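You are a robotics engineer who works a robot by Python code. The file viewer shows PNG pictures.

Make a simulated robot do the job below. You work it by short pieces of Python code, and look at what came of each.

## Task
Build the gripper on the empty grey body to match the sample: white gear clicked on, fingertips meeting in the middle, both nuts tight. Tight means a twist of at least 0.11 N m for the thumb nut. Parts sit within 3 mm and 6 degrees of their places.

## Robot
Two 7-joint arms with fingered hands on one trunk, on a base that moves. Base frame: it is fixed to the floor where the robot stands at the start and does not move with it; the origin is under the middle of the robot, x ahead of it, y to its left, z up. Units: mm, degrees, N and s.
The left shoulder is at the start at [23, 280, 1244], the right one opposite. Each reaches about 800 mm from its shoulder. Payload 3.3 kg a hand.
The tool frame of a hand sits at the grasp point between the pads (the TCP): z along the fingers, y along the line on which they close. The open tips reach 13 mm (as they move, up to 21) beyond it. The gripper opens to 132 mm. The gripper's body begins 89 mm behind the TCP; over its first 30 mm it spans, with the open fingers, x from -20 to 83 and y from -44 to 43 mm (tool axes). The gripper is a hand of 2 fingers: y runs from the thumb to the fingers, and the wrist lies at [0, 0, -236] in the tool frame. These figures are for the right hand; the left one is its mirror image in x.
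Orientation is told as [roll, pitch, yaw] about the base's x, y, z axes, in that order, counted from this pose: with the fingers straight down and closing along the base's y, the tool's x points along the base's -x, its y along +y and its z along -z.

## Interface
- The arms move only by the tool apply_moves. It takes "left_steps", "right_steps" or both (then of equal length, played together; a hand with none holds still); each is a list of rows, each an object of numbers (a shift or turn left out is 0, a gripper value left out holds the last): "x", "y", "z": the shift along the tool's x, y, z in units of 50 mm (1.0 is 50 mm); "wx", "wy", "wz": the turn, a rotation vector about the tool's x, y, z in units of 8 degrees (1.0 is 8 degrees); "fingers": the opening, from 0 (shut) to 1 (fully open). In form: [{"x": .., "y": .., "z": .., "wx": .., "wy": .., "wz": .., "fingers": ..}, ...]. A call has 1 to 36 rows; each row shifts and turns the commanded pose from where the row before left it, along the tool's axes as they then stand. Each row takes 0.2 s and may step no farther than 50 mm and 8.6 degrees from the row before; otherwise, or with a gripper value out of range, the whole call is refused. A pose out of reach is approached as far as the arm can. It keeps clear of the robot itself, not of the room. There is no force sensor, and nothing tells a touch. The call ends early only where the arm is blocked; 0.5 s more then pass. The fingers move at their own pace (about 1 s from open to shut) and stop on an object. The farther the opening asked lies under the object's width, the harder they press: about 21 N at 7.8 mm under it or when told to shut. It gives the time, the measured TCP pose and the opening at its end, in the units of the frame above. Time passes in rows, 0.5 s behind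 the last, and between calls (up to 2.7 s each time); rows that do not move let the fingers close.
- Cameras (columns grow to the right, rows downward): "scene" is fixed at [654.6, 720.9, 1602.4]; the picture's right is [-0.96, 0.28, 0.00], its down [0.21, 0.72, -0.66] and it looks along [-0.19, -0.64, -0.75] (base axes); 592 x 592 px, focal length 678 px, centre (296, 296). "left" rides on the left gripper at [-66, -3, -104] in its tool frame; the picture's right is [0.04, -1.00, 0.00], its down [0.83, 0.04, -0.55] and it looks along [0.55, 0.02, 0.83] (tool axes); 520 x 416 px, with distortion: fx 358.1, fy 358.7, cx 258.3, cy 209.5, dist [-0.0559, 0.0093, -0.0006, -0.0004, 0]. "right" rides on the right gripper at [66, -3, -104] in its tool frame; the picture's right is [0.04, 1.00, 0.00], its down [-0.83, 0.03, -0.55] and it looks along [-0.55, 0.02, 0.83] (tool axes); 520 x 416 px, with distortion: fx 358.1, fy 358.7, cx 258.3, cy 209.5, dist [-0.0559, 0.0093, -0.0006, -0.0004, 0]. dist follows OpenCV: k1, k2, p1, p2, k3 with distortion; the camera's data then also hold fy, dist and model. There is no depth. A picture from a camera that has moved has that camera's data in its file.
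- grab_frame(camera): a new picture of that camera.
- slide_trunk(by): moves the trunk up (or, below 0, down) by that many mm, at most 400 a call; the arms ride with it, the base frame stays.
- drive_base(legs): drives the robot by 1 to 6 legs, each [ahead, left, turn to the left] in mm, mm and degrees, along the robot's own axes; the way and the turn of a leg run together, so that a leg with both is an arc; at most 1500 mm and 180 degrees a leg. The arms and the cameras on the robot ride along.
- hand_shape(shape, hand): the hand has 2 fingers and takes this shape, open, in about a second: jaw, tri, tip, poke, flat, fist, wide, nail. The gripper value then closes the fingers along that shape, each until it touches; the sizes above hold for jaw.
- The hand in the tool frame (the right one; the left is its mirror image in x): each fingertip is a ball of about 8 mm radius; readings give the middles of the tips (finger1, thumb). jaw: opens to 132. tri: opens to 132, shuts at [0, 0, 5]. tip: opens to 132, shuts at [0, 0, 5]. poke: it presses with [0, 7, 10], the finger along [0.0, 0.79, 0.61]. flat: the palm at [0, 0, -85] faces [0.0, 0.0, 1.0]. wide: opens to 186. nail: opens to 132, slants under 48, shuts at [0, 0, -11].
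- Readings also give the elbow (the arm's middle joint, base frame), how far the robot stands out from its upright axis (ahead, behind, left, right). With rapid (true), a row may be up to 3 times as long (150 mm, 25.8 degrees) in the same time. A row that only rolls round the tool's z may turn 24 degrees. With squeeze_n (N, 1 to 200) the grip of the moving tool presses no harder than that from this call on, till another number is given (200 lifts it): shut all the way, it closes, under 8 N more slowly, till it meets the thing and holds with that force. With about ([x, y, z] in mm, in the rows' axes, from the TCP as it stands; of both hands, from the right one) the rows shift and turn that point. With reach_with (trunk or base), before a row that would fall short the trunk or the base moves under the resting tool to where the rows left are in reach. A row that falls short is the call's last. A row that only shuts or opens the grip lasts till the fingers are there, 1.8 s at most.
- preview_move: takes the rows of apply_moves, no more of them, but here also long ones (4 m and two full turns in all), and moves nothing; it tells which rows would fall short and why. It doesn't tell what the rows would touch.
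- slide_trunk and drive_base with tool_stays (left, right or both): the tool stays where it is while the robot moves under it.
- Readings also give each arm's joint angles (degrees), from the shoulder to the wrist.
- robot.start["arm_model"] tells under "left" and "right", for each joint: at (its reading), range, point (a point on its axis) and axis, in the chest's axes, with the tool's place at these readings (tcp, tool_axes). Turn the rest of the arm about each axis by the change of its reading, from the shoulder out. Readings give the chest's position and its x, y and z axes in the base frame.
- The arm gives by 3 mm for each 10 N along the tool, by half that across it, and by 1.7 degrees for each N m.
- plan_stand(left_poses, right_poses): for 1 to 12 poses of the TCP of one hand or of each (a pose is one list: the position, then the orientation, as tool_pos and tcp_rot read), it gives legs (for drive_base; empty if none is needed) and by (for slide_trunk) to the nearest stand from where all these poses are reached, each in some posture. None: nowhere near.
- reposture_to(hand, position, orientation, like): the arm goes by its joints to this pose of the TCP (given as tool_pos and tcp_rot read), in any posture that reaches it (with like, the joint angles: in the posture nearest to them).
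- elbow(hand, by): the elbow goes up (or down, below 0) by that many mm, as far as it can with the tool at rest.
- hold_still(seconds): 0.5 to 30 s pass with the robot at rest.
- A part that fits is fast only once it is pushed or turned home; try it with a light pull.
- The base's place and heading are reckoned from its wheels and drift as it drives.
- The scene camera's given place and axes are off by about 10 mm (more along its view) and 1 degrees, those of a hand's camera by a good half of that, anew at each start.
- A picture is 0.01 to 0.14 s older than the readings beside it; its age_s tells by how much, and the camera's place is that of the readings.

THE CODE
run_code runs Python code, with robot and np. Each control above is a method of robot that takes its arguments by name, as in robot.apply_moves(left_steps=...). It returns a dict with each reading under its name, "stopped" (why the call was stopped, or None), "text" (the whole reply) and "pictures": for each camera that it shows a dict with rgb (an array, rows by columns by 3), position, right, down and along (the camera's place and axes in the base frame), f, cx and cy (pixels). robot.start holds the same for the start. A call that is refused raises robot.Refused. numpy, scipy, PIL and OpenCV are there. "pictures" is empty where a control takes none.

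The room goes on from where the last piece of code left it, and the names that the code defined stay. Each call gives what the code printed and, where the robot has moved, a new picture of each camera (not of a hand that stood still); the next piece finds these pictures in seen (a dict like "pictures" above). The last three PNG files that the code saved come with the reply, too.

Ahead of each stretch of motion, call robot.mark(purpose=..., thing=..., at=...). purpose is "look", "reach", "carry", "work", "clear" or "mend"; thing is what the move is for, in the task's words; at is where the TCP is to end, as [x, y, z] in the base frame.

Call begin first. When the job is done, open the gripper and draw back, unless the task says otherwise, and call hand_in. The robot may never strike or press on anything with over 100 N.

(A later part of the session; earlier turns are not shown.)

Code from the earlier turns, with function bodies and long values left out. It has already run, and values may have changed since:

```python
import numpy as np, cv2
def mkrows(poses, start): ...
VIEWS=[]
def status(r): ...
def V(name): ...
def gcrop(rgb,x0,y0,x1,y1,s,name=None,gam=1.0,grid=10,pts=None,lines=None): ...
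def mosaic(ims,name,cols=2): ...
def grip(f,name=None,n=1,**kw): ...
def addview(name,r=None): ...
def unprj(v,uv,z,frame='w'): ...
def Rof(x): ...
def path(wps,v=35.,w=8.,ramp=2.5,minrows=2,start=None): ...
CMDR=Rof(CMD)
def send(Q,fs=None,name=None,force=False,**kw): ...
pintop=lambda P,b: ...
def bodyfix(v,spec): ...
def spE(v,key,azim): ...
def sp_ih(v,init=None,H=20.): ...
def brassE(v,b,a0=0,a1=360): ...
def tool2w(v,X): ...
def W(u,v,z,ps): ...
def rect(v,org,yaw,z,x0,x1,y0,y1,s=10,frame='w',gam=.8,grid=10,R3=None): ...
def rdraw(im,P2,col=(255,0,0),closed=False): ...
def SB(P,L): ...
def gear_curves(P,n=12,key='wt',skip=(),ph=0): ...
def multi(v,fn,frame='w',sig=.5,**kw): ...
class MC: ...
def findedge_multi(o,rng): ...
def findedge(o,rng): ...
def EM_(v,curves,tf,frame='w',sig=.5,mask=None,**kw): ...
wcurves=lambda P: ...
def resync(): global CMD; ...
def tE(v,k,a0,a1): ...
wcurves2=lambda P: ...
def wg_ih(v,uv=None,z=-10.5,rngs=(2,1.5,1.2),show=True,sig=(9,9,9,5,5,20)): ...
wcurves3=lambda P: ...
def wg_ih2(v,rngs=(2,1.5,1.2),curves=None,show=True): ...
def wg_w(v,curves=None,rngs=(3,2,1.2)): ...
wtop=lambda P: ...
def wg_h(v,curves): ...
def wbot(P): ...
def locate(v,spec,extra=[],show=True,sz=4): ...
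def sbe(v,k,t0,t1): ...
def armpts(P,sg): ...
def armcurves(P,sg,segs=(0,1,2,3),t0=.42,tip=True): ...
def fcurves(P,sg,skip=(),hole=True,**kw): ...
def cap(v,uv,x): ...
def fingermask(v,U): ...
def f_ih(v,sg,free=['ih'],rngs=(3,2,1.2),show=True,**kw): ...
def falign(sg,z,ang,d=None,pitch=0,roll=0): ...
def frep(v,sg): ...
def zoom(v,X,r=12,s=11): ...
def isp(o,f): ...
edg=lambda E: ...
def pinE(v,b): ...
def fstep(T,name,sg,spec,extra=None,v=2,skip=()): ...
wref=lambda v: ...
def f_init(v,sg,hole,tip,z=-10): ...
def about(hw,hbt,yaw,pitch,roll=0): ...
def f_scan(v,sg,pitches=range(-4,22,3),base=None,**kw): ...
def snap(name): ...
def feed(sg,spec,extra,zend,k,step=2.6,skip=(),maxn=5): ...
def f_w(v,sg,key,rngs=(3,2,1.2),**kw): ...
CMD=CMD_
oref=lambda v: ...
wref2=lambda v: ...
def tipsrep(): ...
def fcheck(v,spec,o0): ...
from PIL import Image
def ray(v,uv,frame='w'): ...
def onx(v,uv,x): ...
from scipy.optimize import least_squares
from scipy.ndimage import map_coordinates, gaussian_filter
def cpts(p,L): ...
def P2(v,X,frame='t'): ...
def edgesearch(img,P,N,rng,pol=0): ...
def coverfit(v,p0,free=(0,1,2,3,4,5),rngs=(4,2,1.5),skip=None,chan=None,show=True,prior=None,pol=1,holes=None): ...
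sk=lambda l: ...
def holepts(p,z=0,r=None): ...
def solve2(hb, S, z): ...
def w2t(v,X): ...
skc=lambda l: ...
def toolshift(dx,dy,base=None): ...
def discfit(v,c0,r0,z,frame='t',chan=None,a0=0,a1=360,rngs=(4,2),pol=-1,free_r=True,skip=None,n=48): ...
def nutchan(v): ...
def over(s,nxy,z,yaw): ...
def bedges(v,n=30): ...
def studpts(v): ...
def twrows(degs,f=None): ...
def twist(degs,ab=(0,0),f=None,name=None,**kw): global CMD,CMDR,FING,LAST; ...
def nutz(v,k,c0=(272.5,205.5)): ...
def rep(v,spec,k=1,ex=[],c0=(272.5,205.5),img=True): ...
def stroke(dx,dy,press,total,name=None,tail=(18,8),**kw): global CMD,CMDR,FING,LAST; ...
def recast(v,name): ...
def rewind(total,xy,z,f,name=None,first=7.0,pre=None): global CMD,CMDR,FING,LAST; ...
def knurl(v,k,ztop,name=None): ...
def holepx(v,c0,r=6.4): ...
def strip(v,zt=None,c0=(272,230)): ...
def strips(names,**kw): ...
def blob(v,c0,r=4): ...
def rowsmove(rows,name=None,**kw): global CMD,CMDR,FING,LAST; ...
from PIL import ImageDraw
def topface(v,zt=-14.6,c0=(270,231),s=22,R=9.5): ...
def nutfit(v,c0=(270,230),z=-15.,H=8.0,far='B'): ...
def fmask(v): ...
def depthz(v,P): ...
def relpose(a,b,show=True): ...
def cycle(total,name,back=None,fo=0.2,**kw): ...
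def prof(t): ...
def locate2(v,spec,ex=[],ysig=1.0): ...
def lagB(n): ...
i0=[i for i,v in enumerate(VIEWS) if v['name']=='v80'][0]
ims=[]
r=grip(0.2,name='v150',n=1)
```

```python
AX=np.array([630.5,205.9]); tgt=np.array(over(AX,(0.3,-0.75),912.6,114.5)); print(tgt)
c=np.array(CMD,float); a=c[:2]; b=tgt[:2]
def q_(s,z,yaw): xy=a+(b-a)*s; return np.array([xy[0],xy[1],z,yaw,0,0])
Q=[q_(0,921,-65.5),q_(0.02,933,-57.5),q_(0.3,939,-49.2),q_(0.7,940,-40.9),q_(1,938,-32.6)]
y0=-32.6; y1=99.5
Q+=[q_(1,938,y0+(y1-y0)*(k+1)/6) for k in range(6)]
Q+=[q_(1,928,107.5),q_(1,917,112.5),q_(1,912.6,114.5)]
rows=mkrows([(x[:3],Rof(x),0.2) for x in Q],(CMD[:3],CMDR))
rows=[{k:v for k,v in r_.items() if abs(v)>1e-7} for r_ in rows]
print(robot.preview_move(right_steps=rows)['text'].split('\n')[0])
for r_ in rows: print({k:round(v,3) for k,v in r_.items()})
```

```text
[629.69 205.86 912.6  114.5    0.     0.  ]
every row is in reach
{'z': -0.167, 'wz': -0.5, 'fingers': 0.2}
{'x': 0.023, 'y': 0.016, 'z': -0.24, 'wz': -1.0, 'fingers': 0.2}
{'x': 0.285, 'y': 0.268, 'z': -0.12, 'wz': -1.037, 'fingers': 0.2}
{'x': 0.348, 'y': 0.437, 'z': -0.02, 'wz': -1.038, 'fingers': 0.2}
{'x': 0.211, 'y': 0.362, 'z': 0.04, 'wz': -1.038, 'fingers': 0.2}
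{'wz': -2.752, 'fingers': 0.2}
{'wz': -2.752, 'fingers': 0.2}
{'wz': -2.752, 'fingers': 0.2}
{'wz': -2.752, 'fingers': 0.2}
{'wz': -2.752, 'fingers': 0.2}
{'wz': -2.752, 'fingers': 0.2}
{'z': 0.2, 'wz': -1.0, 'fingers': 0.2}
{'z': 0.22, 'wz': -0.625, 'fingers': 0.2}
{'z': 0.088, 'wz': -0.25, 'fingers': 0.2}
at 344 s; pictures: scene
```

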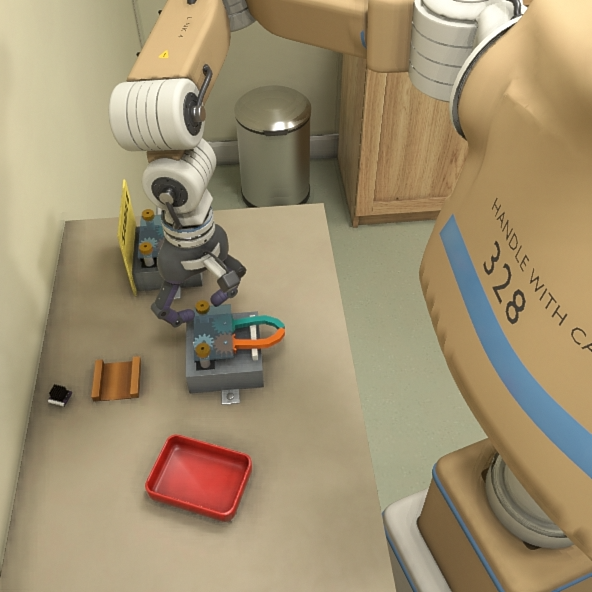

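```python
robot.mark(purpose='reach',thing='thumb nut (far stud)',at=[float(x) for x in tgt[:3]])
r=robot.apply_moves(right_steps=rows)
CMD=np.array(Q[-1],float); CMDR=Rof(CMD); LAST=r; FING=0.2
print(r['stopped']); status(r); addview('v151',r)
strips(['v123','v126','v151'])
Image.fromarray(V('v151')['rgb']).resize((1040,832),Image.BICUBIC).save('m1.png')
```

```text
None
t 347.5 pos [630.4, 206.8, 913.2] rot [0.2, -0.2, 114.8] cmd [629.69 205.86 912.6  114.5    0.     0.  ] err [0.71 0.94 0.6 ] w 27.1 tips [[-0.2, 21.0, -11.1], [0.5, -21.8, -10.4]] q [95.5, 46.4, -119.4, 118.8, -65.5, -8.8, -39.4] chest [296.4, 478.2, 1299.9]
v123 phase top/side [(np.float64(11.4), np.float64(5.7)), (np.float64(3.7), np.float64(2.5))] [ -0.37  -0.27 -14.2 ]
v126 phase top/side [(np.float64(6.3), np.float64(0.8)), (np.float64(11.3), np.float64(2.3))] [  1.83  -1.47 -14.2 ]
v151 phase top/side [(np.float64(2.3), np.float64(7.0)), (np.float64(8.3), np.float64(2.1))] [  0.31  -0.34 -14.2 ]
at 348 s; pictures: scene, right, m2.png, m1.png
```

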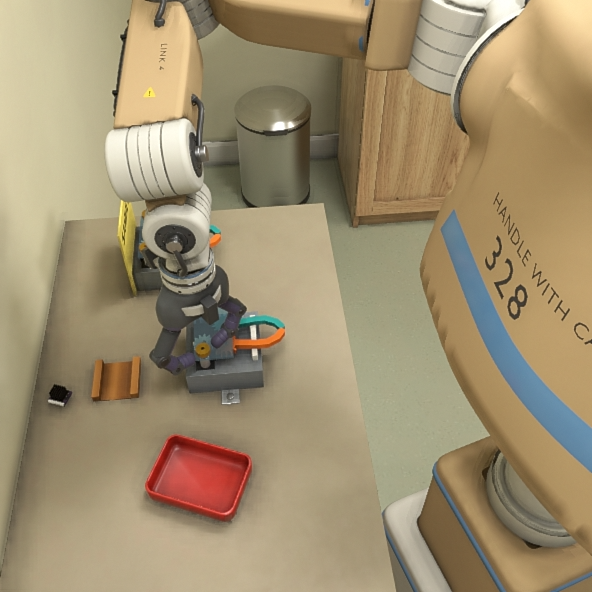

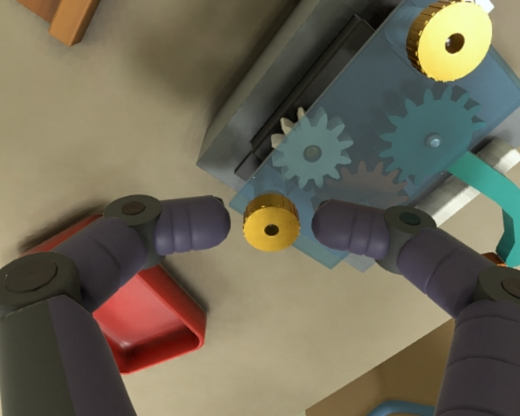

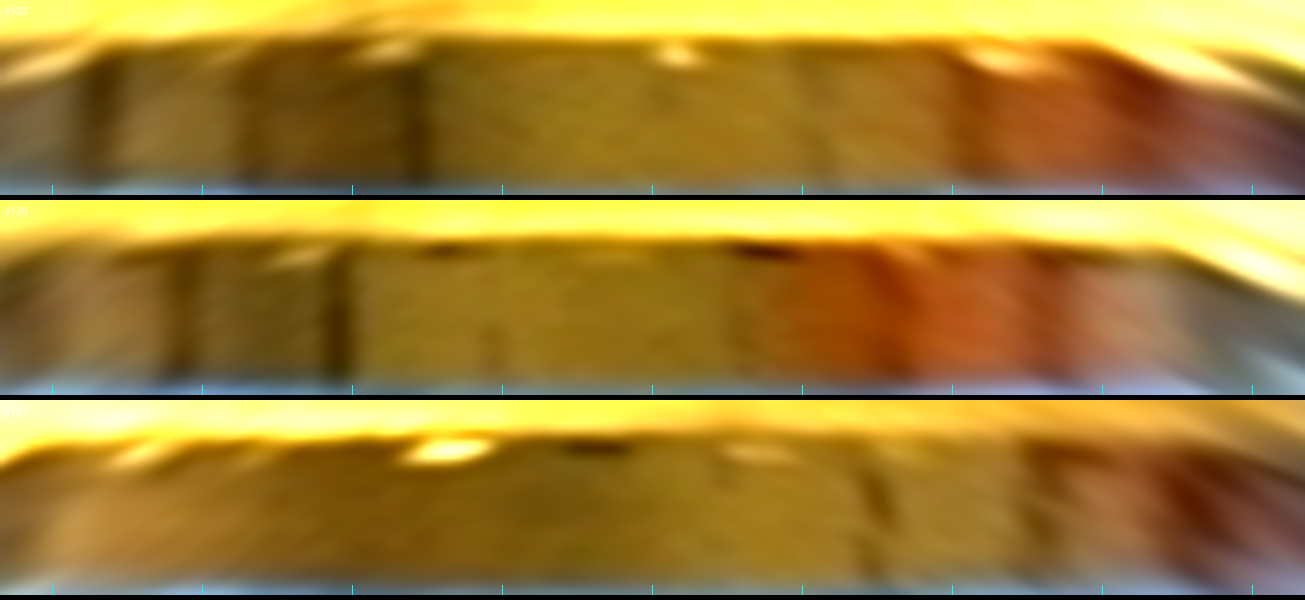

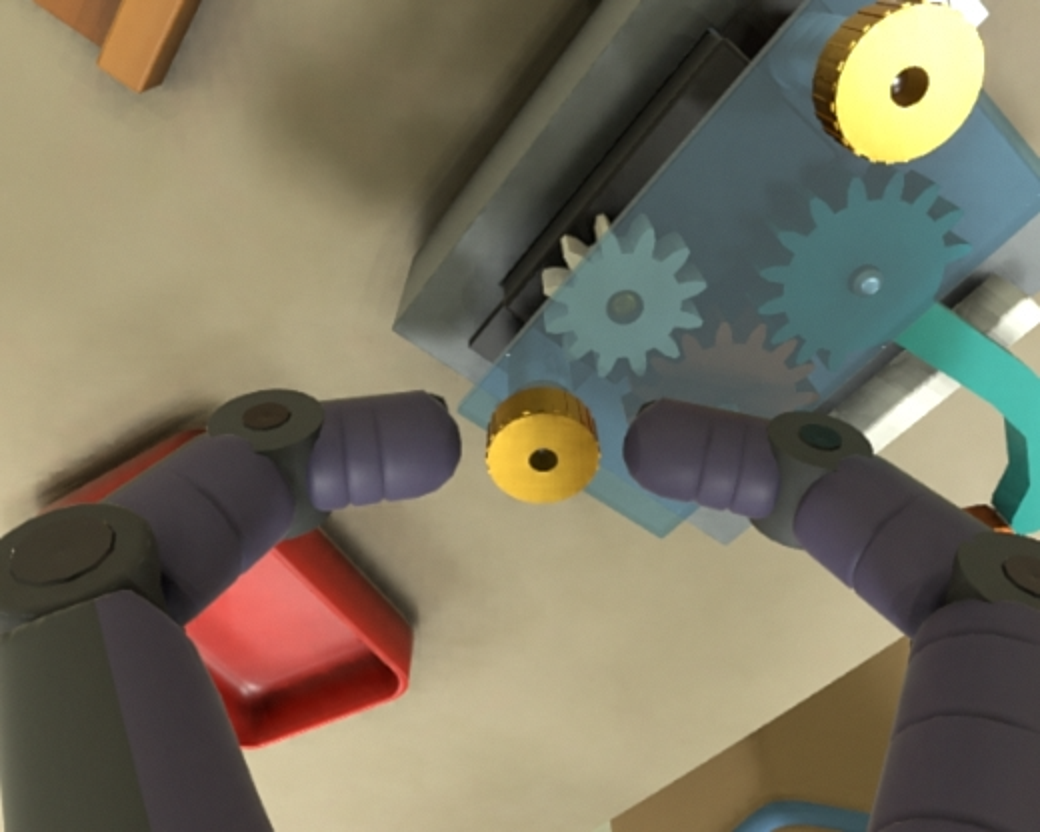

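```python
robot.mark(purpose='work',thing='thumb nut (far stud): tighten',at=[630.0,206.0,912.6])
r=twist([0,0,5,8,8,8,8,4],ab=(0.3,-0.5),f=0.0,name='v152',squeeze_n=10)
strips(['v151','v152'])
gcrop(V('v152')['rgb'],190,160,350,290,7,'m1.png',gam=0.8)
```

```text
t 349.9 pos [628.8, 204.7, 912.2] rot [0.3, 0.0, 73.7] cmd [629.88 206.23 912.6   73.5    0.     0.  ] err [-1.08 -1.53 -0.4 ] w 5.9 tips [[-0.1, 10.6, -11.6], [-0.2, -11.9, -11.6]] q [92.6, 47.5, -115.1, 118.7, -68.4, -9.6, 1.2] chest [296.0, 479.6, 1302.0]
v151 phase top/side [(np.float64(2.3), np.float64(7.0)), (np.float64(8.3), np.float64(2.1))] [  0.31  -0.34 -14.2 ]
v152 phase top/side [(np.float64(8.5), np.float64(14.5)), (np.float64(14.9), np.float64(0.2))] [ -1.62  -1.18 -14.2 ]
at 350 s; pictures: scene, right, m2.png, m1.png
```

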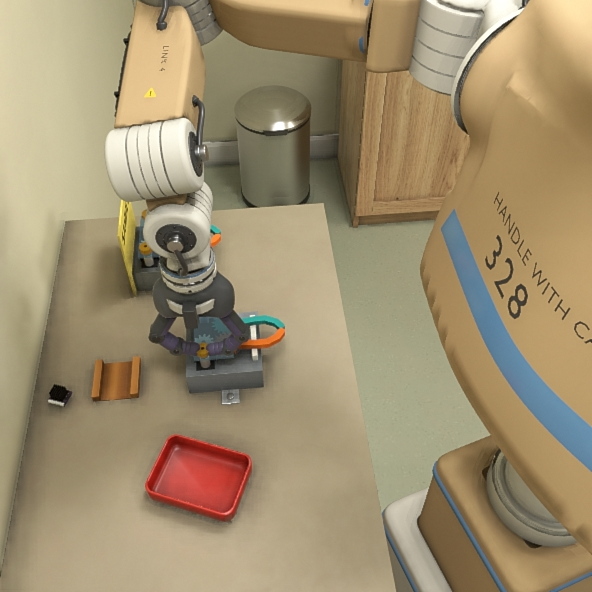

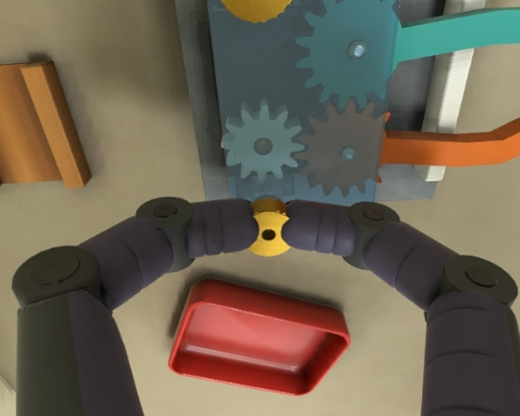

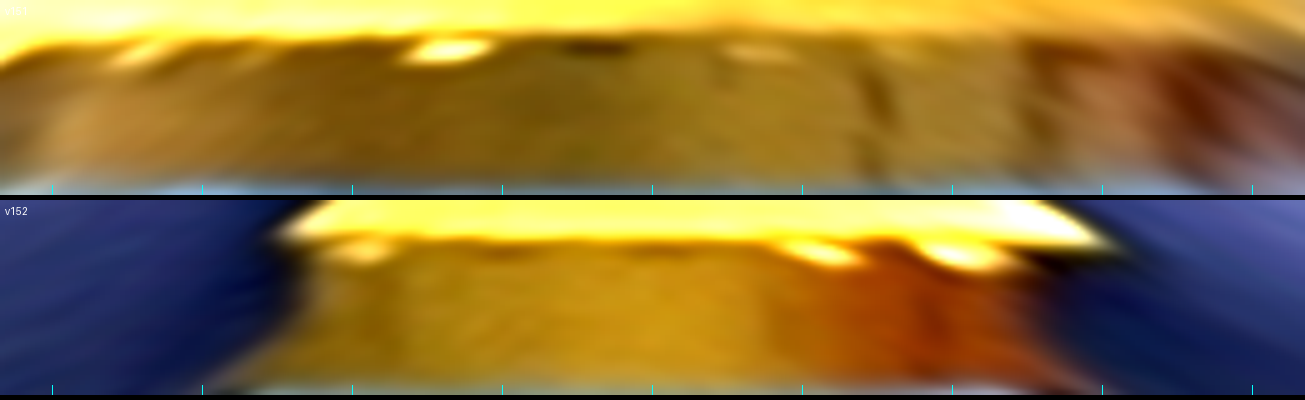

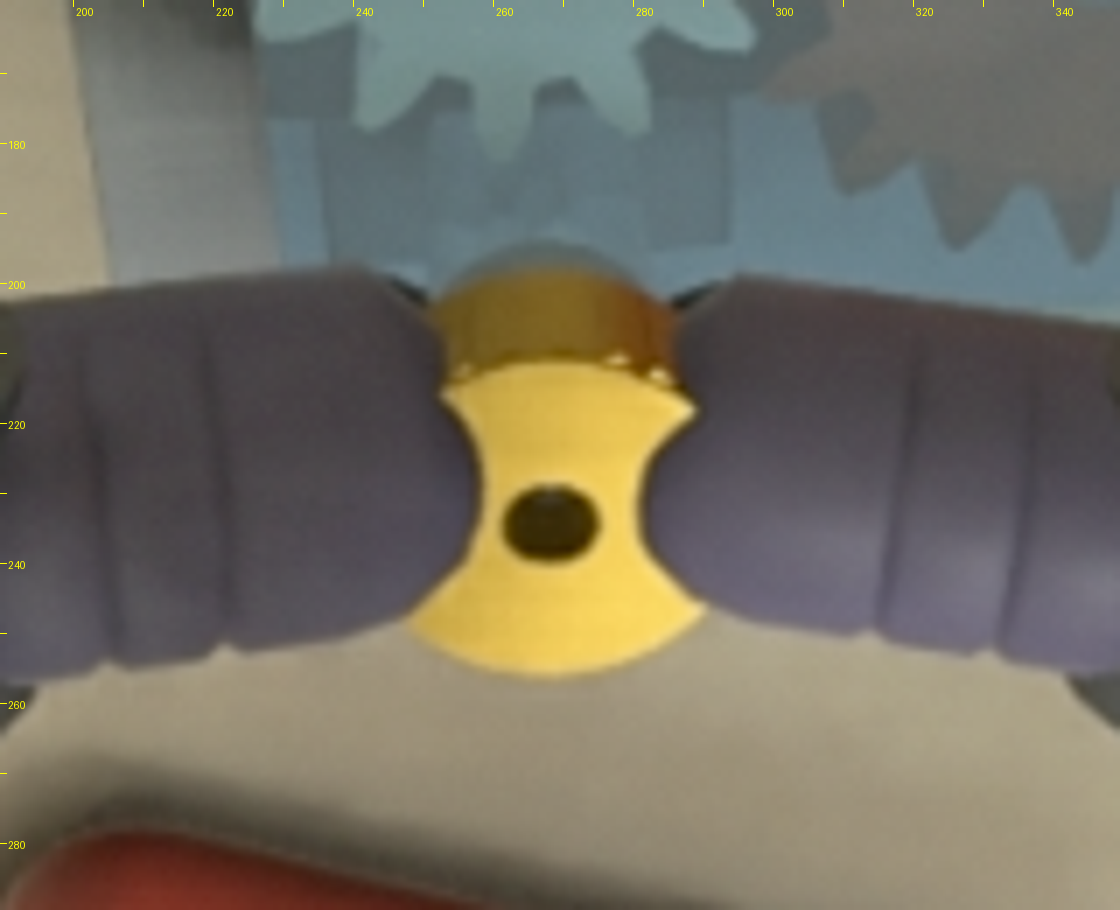

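```python
r=rowsmove([(0,0,0,0,0.0),(-0.3,-0.15,0,2,0.0),(-0.3,-0.15,0,5,0.0),(0,0,0,3,0.0)],'v153',squeeze_n=200)
strips(['v151','v152','v153'])
gcrop(V('v153')['rgb'],190,160,350,290,7,'m1.png',gam=0.8)
```

```text
t 351.1 pos [628.1, 206.3, 913.0] rot [0.3, 0.3, 63.9] cmd [630.34 206.71 912.6   63.5    0.     0.  ] err [-2.24 -0.41  0.4 ] w 4.7 tips [[0.6, 8.9, -11.3], [-0.2, -11.9, -11.6]] q [94.6, 46.9, -116.6, 119.3, -68.1, -8.5, 12.0] chest [296.4, 478.7, 1295.7]
v151 phase top/side [(np.float64(2.3), np.float64(7.0)), (np.float64(8.3), np.float64(2.1))] [  0.31  -0.34 -14.2 ]
v152 phase top/side [(np.float64(8.5), np.float64(14.5)), (np.float64(14.9), np.float64(0.2))] [ -1.62  -1.18 -14.2 ]
v153 phase top/side [(np.float64(10.7), np.float64(2.0)), (np.float64(10.7), np.float64(1.1))] [ -0.91  -2.05 -14.2 ]
at 351 s; pictures: scene, right, m2.png, m1.png
```

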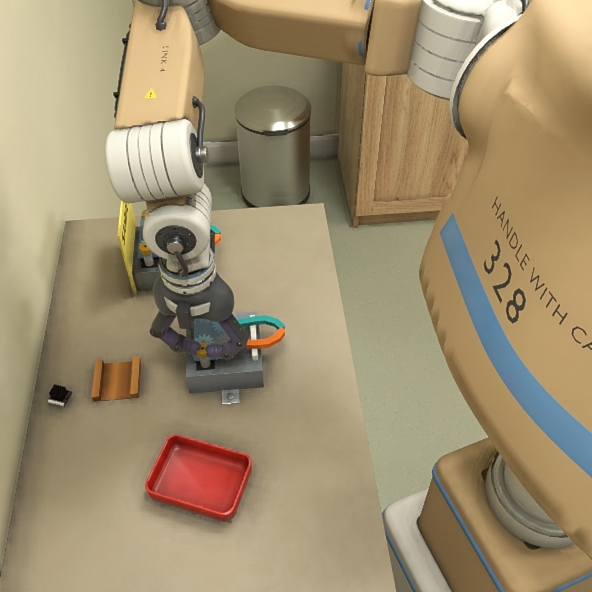

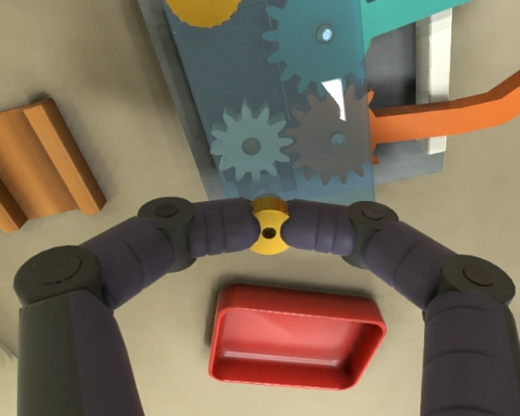

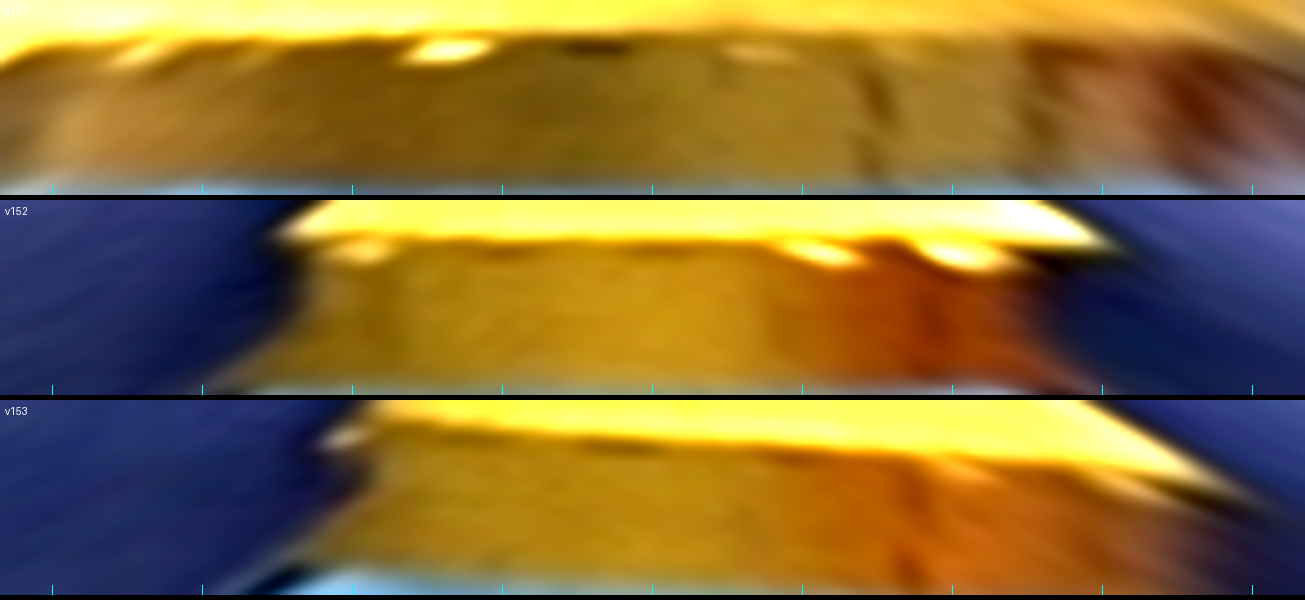

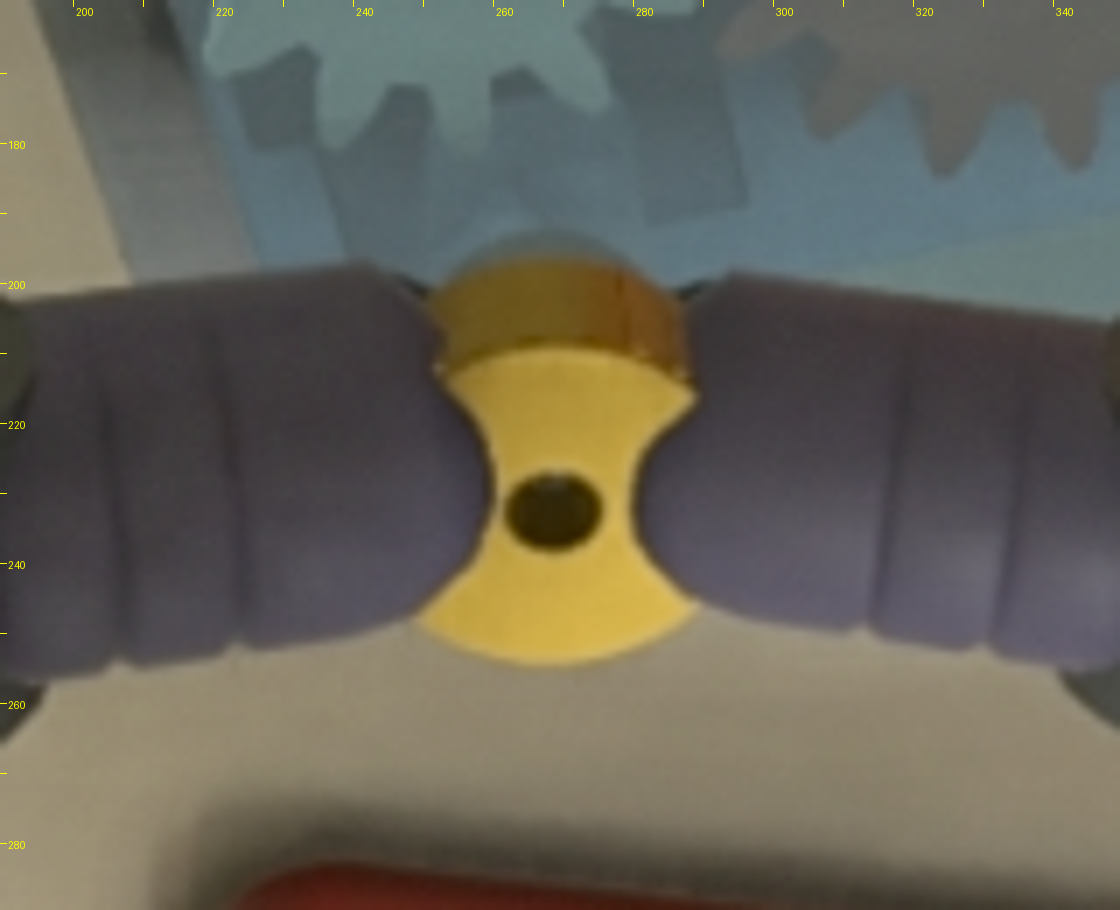

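```python
def holepx2(v,c0=(270,231)):
    g=gaussian_filter(v['rgb'].astype(float)[...,0],0.4)
    c0=np.round(c0).astype(int); sub=gaussian_filter(g,2)[c0[1]-6:c0[1]+7,c0[0]-4:c0[0]+5]
    i=np.unravel_index(np.argmin(sub),sub.shape); c=np.array([c0[0]-4+i[1],c0[1]-6+i[0]],float); ax=np.array([6.8,5.7])
    th=np.radians(np.r_[np.arange(35,146,10),np.arange(215,326,10)]); N=np.c_[np.cos(th),np.sin(th)]
    for rng in (2,1.5,1.2):
        P=c+N*ax; o=edgesearch(g,P,N,rng,1); Pm=P+o[:,:1]*N
        s=least_squares(lambda y:np.r_[(np.linalg.norm((Pm-y[:2])/y[2:],axis=1)-1)*6.4/0.3,(y[2]/y[3]-1.2)*30],np.r_[c,ax],loss='soft_l1'); c=s.x[:2]; ax=s.x[2:]
    return c,ax
_hp=holepx
def strips2(names):
    global holepx
    holepx=lambda v,c0,r=6.4: holepx2(v)
    try: strips(names)
    finally: holepx=_hp
for n in ['v151','v152','v153']: print(n,holepx2(V(n)),_hp(V(n),(272,230)))
strips2(['v151','v152','v153'])
```

```text
v151 (array([271.21, 229.65]), array([6.82, 5.62])) (array([271.2 , 229.67]), array([7.  , 5.54]))
v152 (array([268.24, 234.43]), array([6.76, 5.54])) (array([268.24, 234.43]), array([6.79, 5.5 ]))
v153 (array([268.66, 232.7 ]), array([6.78, 5.59])) (array([265.65, 232.61]), array([10.44,  5.44]))
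v151 phase top/side [(np.float64(2.3), np.float64(7.0)), (np.float64(8.2), np.float64(2.1))] [  0.32  -0.33 -14.2 ]
v152 phase top/side [(np.float64(8.5), np.float64(14.5)), (np.float64(14.9), np.float64(0.2))] [ -1.61  -1.18 -14.2 ]
v153 phase top/side [(np.float64(1.2), np.float64(2.8)), (np.float64(2.4), np.float64(1.4))] [ -0.92  -1.08 -14.2 ]
at 351 s; pictures: m2.png
```

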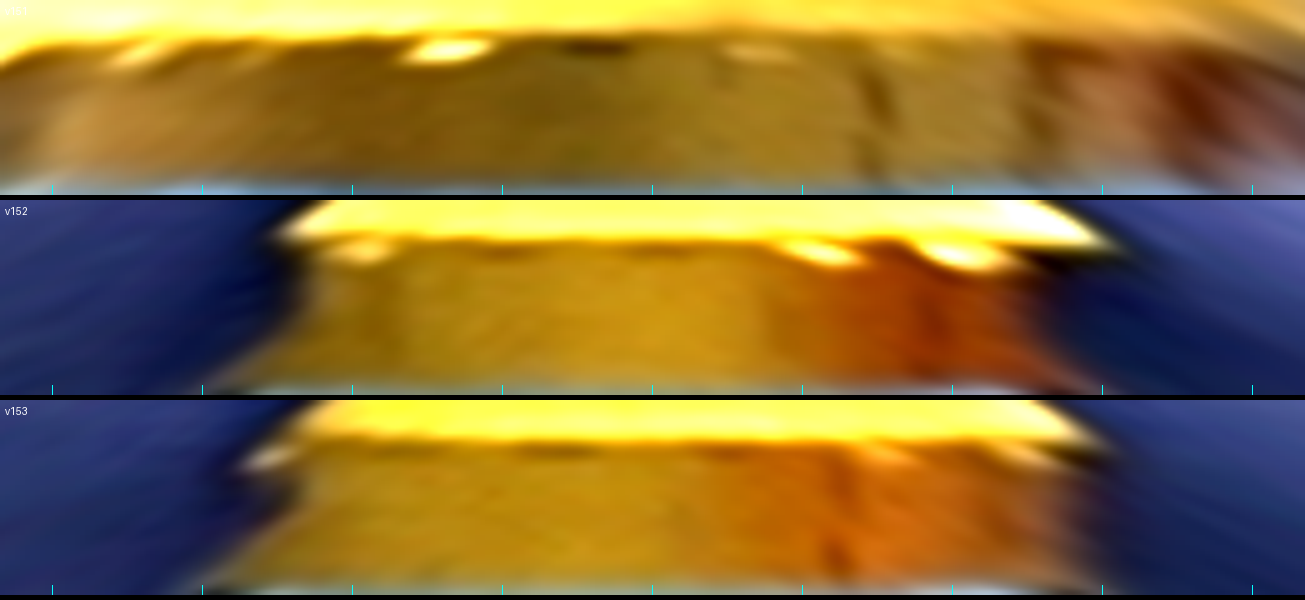

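```python
robot.mark(purpose='work',thing='thumb nut (far stud): check the twist',at=[631.4,208.9,912.6])
r=rowsmove([(-1.25,0,0,0,0.0),(-1.25,0,0,0,0.0)],'v154')
strips2(['v152','v153','v154'])
relpose('v153','v154')
gcrop(V('v154')['rgb'],190,160,350,290,7,'m1.png',gam=0.8)
```

```text
t 351.7 pos [628.2, 206.4, 912.8] rot [0.4, 0.5, 63.8] cmd [631.46 208.95 912.6   63.5    0.     0.  ] err [-3.26 -2.55  0.2 ] w 4.7 tips [[0.6, 8.9, -11.3], [-0.2, -11.9, -11.6]] q [94.5, 46.6, -116.5, 118.9, -68.2, -8.4, 12.0] chest [295.0, 478.0, 1295.1]
v152 phase top/side [(np.float64(8.5), np.float64(14.5)), (np.float64(14.9), np.float64(0.2))] [ -1.61  -1.18 -14.2 ]
v153 phase top/side [(np.float64(1.2), np.float64(2.8)), (np.float64(2.4), np.float64(1.4))] [ -0.92  -1.08 -14.2 ]
v154 phase top/side [(np.float64(14.8), np.float64(5.7)), (np.float64(1.9), np.float64(2.1))] [ -0.87  -1.12 -14.2 ]
v153 -> v154 hand moved (tool) [-0.09  0.03  0.11] tilt [-0.01  0.14] yaw change 0.023 commanded 0.0 excess 0.023
at 352 s; pictures: scene, m2.png, m1.png
```

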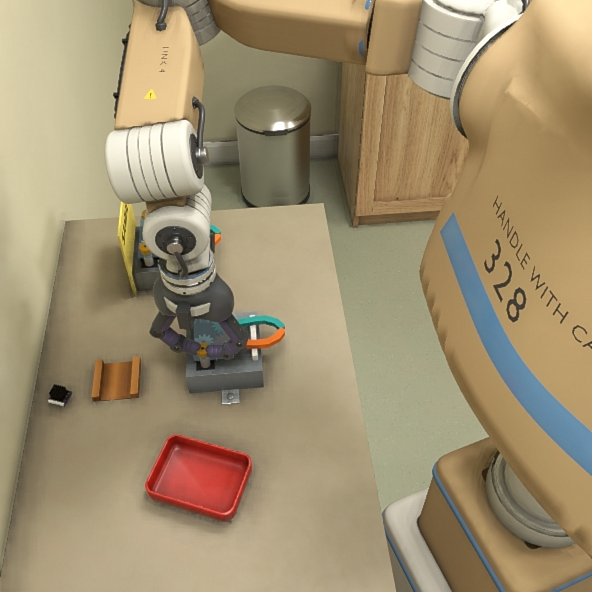

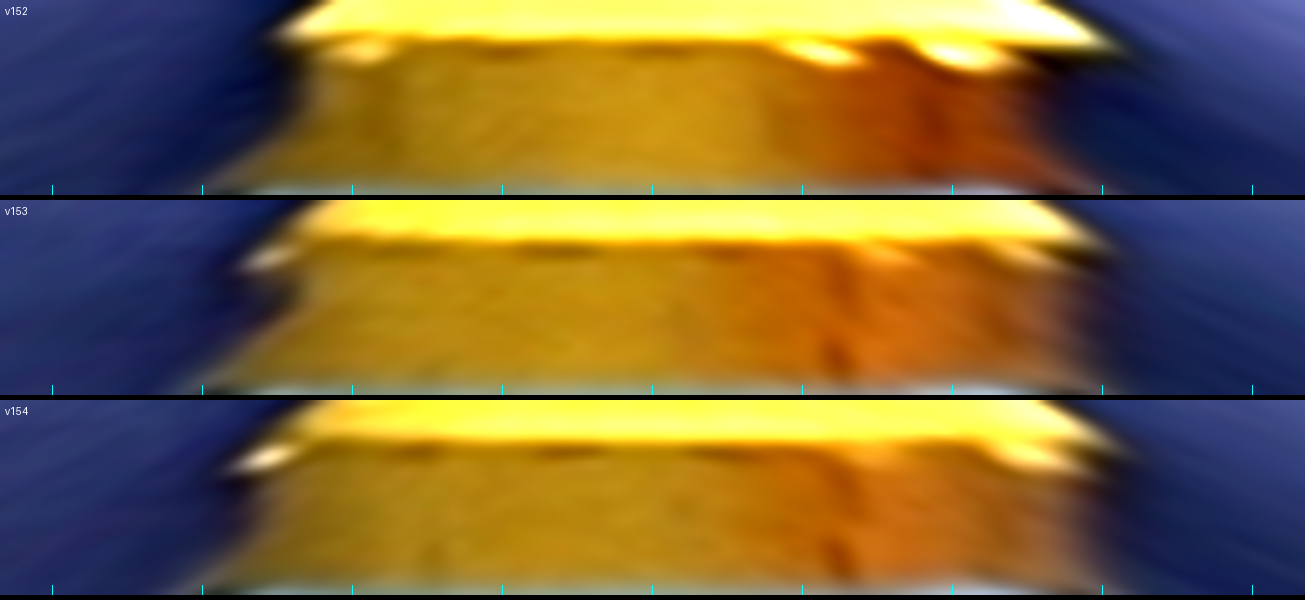

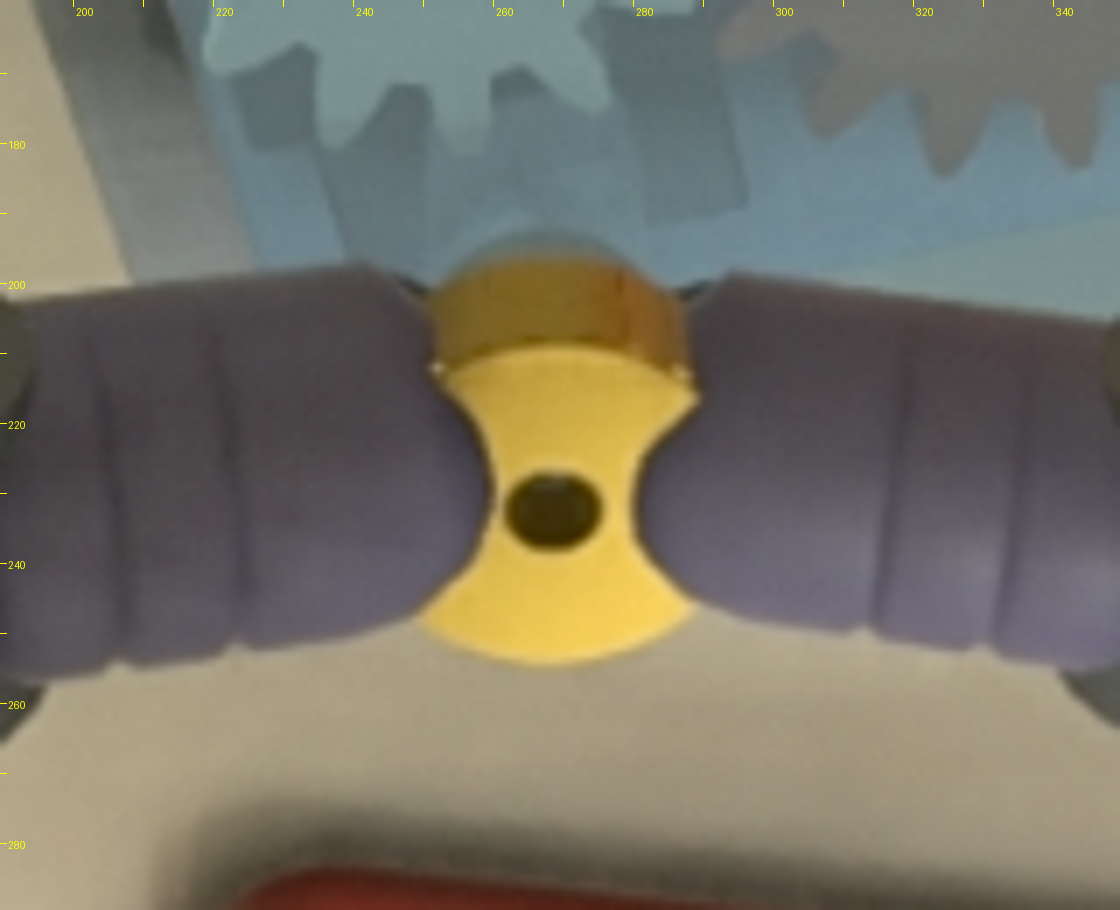

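```python
r=rowsmove([(-1.5,0,0,0,0.0)],'v155')
strips2(['v153','v154','v155'])
relpose('v154','v155')
```

```text
t 352.0 pos [628.2, 206.4, 912.8] rot [0.4, 0.5, 63.9] cmd [632.13 210.29 912.6   63.5    0.     0.  ] err [-3.93 -3.89  0.2 ] w 4.5 tips [[0.6, 8.9, -11.3], [-0.2, -11.9, -11.6]] q [94.5, 46.4, -116.5, 118.8, -68.3, -8.3, 12.1] chest [294.9, 477.7, 1295.1]
v153 phase top/side [(np.float64(1.2), np.float64(2.8)), (np.float64(2.4), np.float64(1.4))] [ -0.92  -1.08 -14.2 ]
v154 phase top/side [(np.float64(14.8), np.float64(5.7)), (np.float64(1.9), np.float64(2.1))] [ -0.87  -1.12 -14.2 ]
v155 phase top/side [(np.float64(0.1), np.float64(3.8)), (np.float64(1.9), np.float64(2.0))] [ -0.86  -1.09 -14.2 ]
v154 -> v155 hand moved (tool) [-0.02 -0.02  0.  ] tilt [-0.02  0.  ] yaw change -0.011 commanded 0.0 excess -0.011
at 352 s; pictures: scene, m2.png
```

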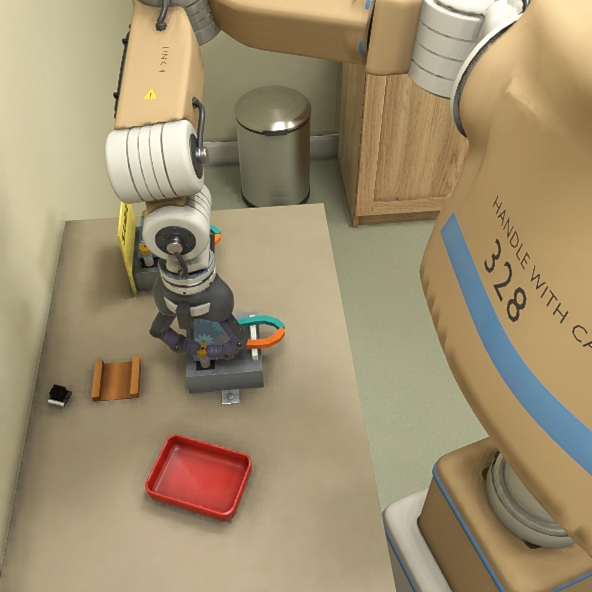

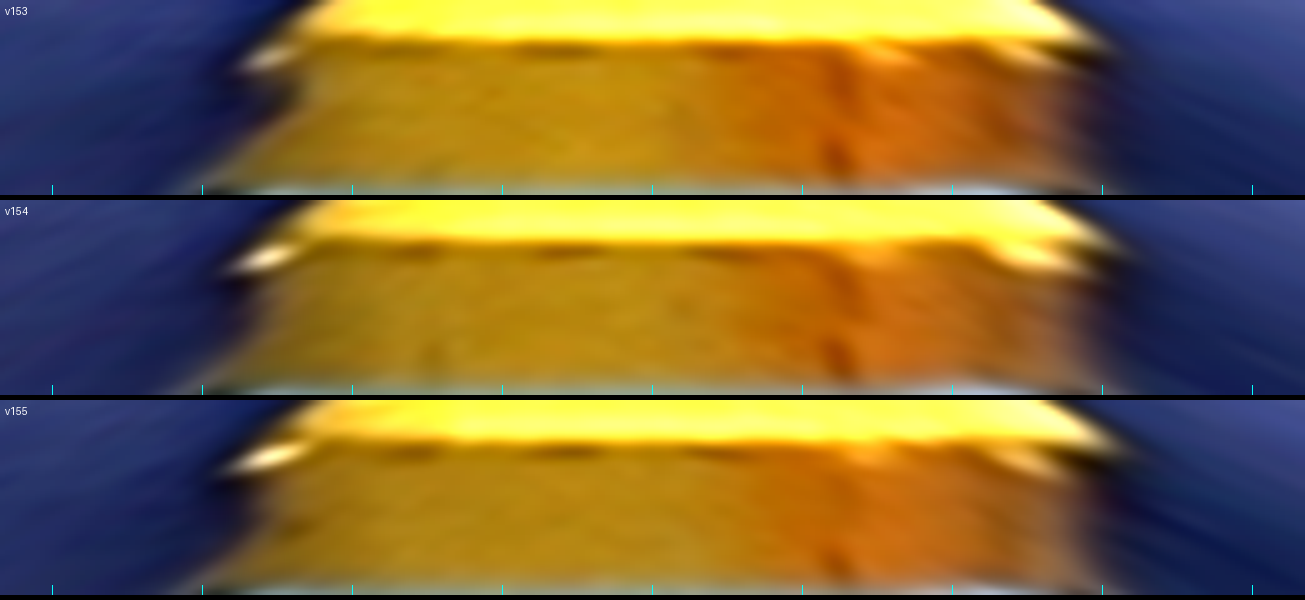

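```python
r=robot.hold_still(seconds=0.5); LAST=r; status(r)
v=snap('v156')
strips2(['v154','v155','v156'])
relpose('v155','v156')
```

```text
t 352.5 pos [628.2, 206.5, 912.8] rot [0.4, 0.5, 63.9] cmd [632.13 210.29 912.6   63.5    0.     0.  ] err [-3.93 -3.79  0.2 ] w 4.5 tips [[0.6, 8.9, -11.3], [-0.2, -11.9, -11.6]] q [94.5, 46.3, -116.5, 118.8, -68.3, -8.2, 12.1] chest [294.9, 478.2, 1296.1]
v154 phase top/side [(np.float64(14.8), np.float64(5.7)), (np.float64(1.9), np.float64(2.1))] [ -0.87  -1.12 -14.2 ]
v155 phase top/side [(np.float64(0.1), np.float64(3.8)), (np.float64(1.9), np.float64(2.0))] [ -0.86  -1.09 -14.2 ]
v156 phase top/side [(np.float64(0.1), np.float64(4.1)), (np.float64(1.6), np.float64(1.9))] [ -0.79  -1.07 -14.2 ]
v155 -> v156 hand moved (tool) [-0.08  0.03  0.02] tilt [0.   0.05] yaw change -0.019 commanded 0.0 excess -0.019
at 353 s; pictures: scene, m2.png
```

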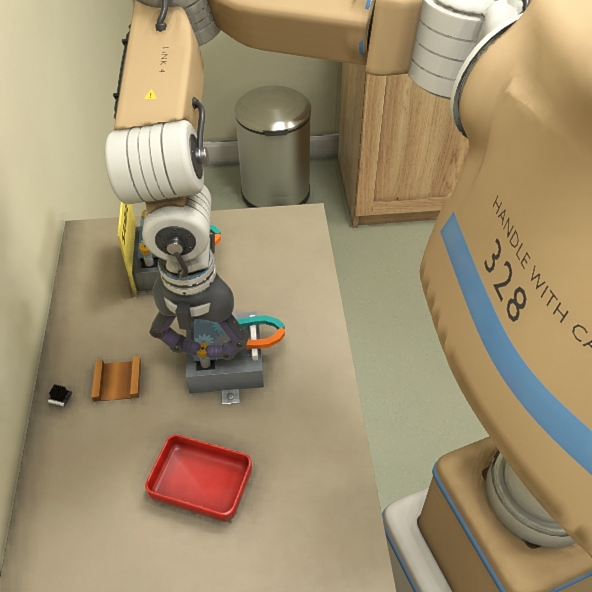

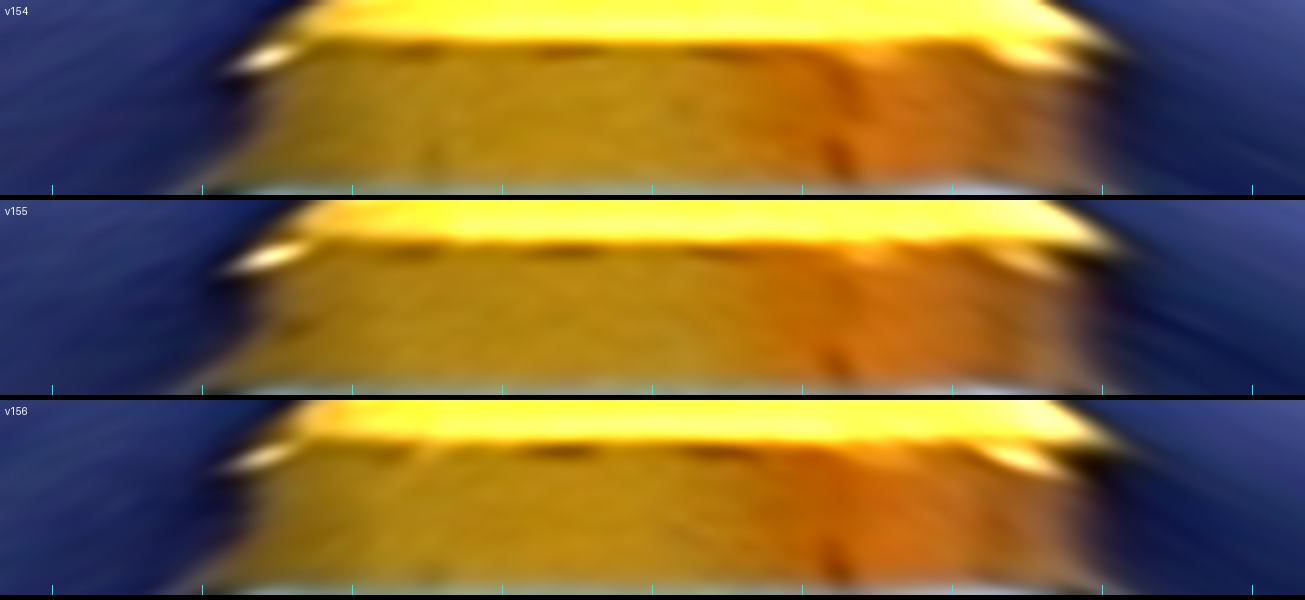

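```python
robot.mark(purpose='clear',thing='thumb nut (far stud): let go and draw back',at=[560,190,1050])
r=rowsmove([(2.3,0.2,0,0,0.0),(2.3,0.2,0,0,0.0),(0,0,0,0,0.2)],'v157')
strips2(['v153','v156','v157'])
Image.fromarray(V('v157')['rgb']).resize((1040,832),Image.BICUBIC).save('m1.png')
```

```text
t 354.1 pos [631.0, 207.0, 912.2] rot [0.1, 0.1, 64.0] cmd [629.72 206.35 912.6   63.5    0.     0.  ] err [ 1.28  0.65 -0.4 ] w 26.1 tips [[-0.4, 20.6, -11.0], [1.1, -22.5, -12.1]] q [94.4, 46.8, -116.5, 119.2, -68.0, -8.7, 12.0] chest [296.9, 479.0, 1296.4]
v153 phase top/side [(np.float64(1.2), np.float64(2.8)), (np.float64(2.4), np.float64(1.4))] [ -0.92  -1.08 -14.2 ]
v156 phase top/side [(np.float64(0.1), np.float64(4.1)), (np.float64(1.6), np.float64(1.9))] [ -0.79  -1.07 -14.2 ]
v157 phase top/side [(np.float64(3.6), np.float64(0.5)), (np.float64(6.6), np.float64(2.5))] [  0.18  -1.07 -14.2 ]
at 354 s; pictures: scene, right, m2.png, m1.png
```

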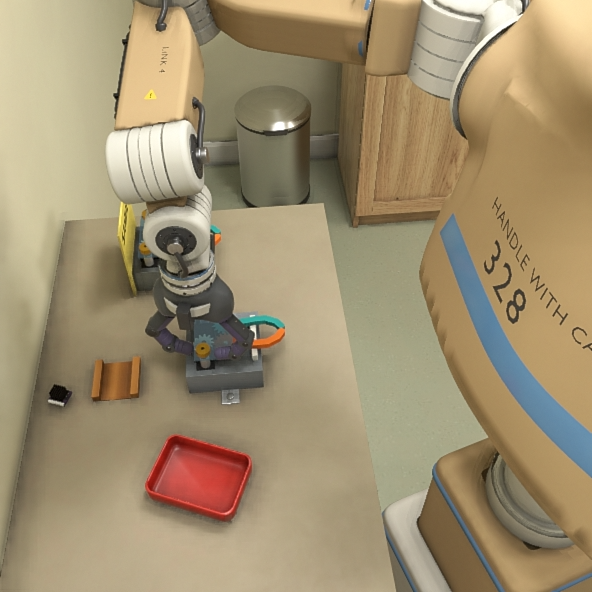

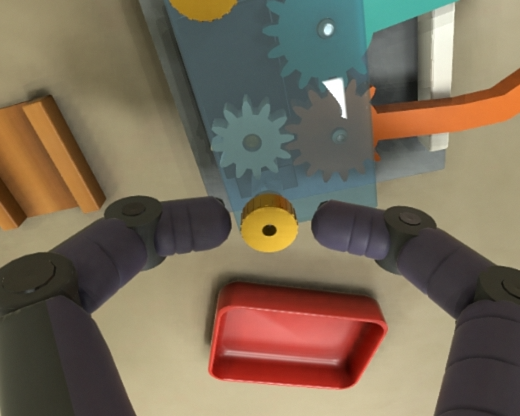

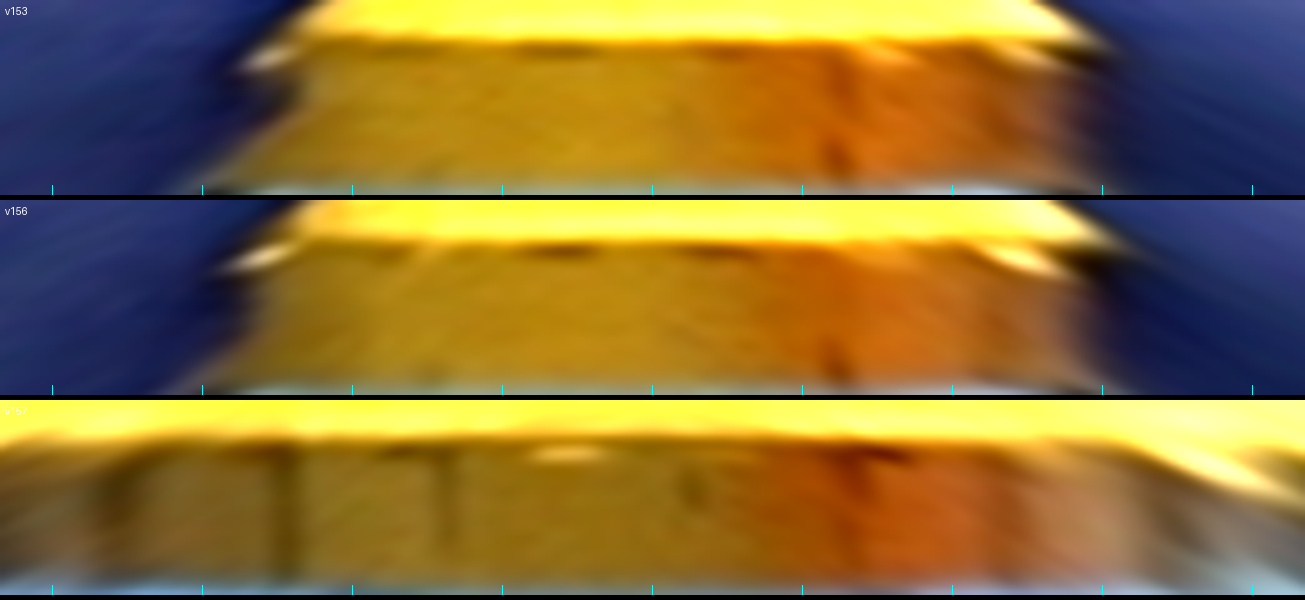

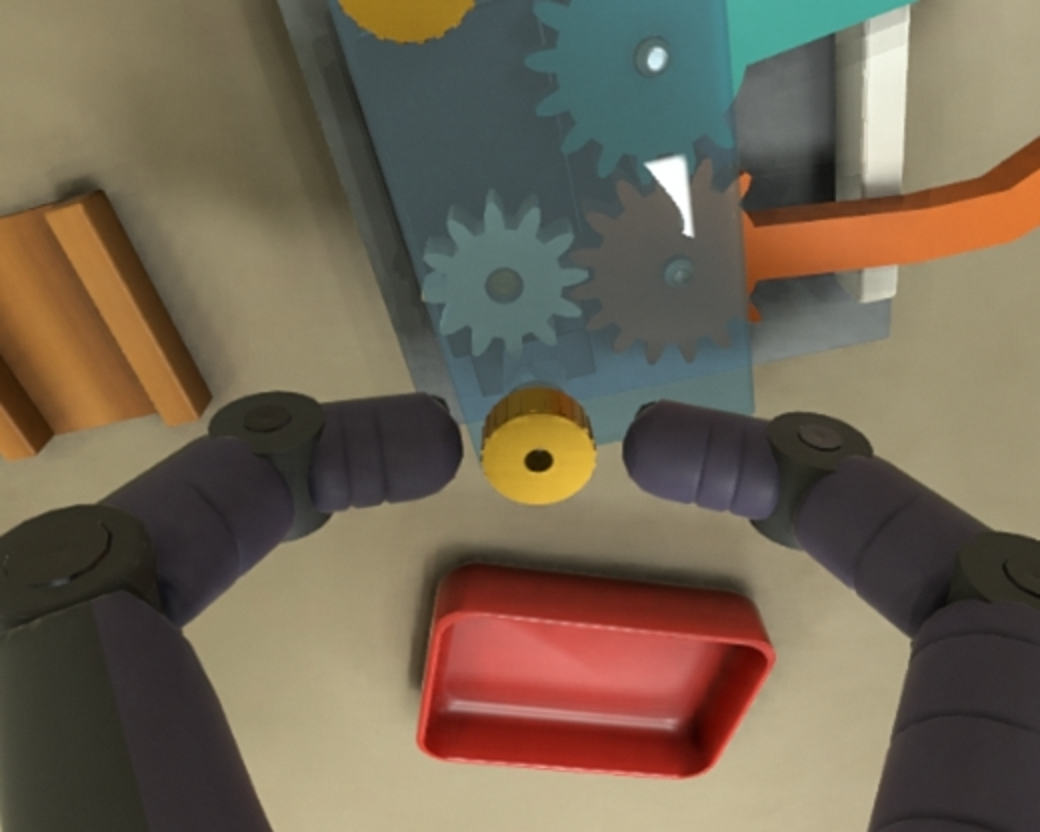

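```python
c=np.array(CMD,float)
Q=path([[c[0],c[1],935,63.5,0,0],[c[0]-4,c[1]-1,965,63.5,0,0],[562,190,1050,63.5,0,0]],35,8,2.5)
fs=[0.2 if q[2]<960 else 1.0 for q in Q]
print(np.round(Q[:,:3],1),fs)
r=send(Q,fs,'v158')
Image.fromarray(V('v158')['rgb']).resize((1300,1040),Image.BICUBIC).save('m1.png')
```

```text
[[ 629.7  206.3  918.4]
 [ 629.7  206.3  935.9]
 [ 625.8  205.4  964.6]
 [ 616.1  203.   991.8]
 [ 600.3  199.2 1015.8]
 [ 580.2  194.4 1036.2]
 [ 566.7  191.1 1046.8]
 [ 562.   190.  1050. ]] [0.2, 0.2, 1.0, 1.0, 1.0, 1.0, 1.0, 1.0]
Traceback (most recent call last):
  File "code213", line 5, in <module>
    r=send(Q,fs,'v158')
  File "code29", line 5, in send
    if 'every row' not in t and not force: raise RuntimeError(t)
                                           ^^^^^^^^^^^^^^^^^^^^^
RuntimeError: right hand would fall short: row 7 (row 7: joint 4 at its end (1 is at the shoulder); short by 8.0 mm and 0.0 degrees; the last pose is in reach with the trunk moved by 50.0 mm; with reach_with the robot looks for a place from which the rows are in reach)
at 354 s; pictures: scene
```

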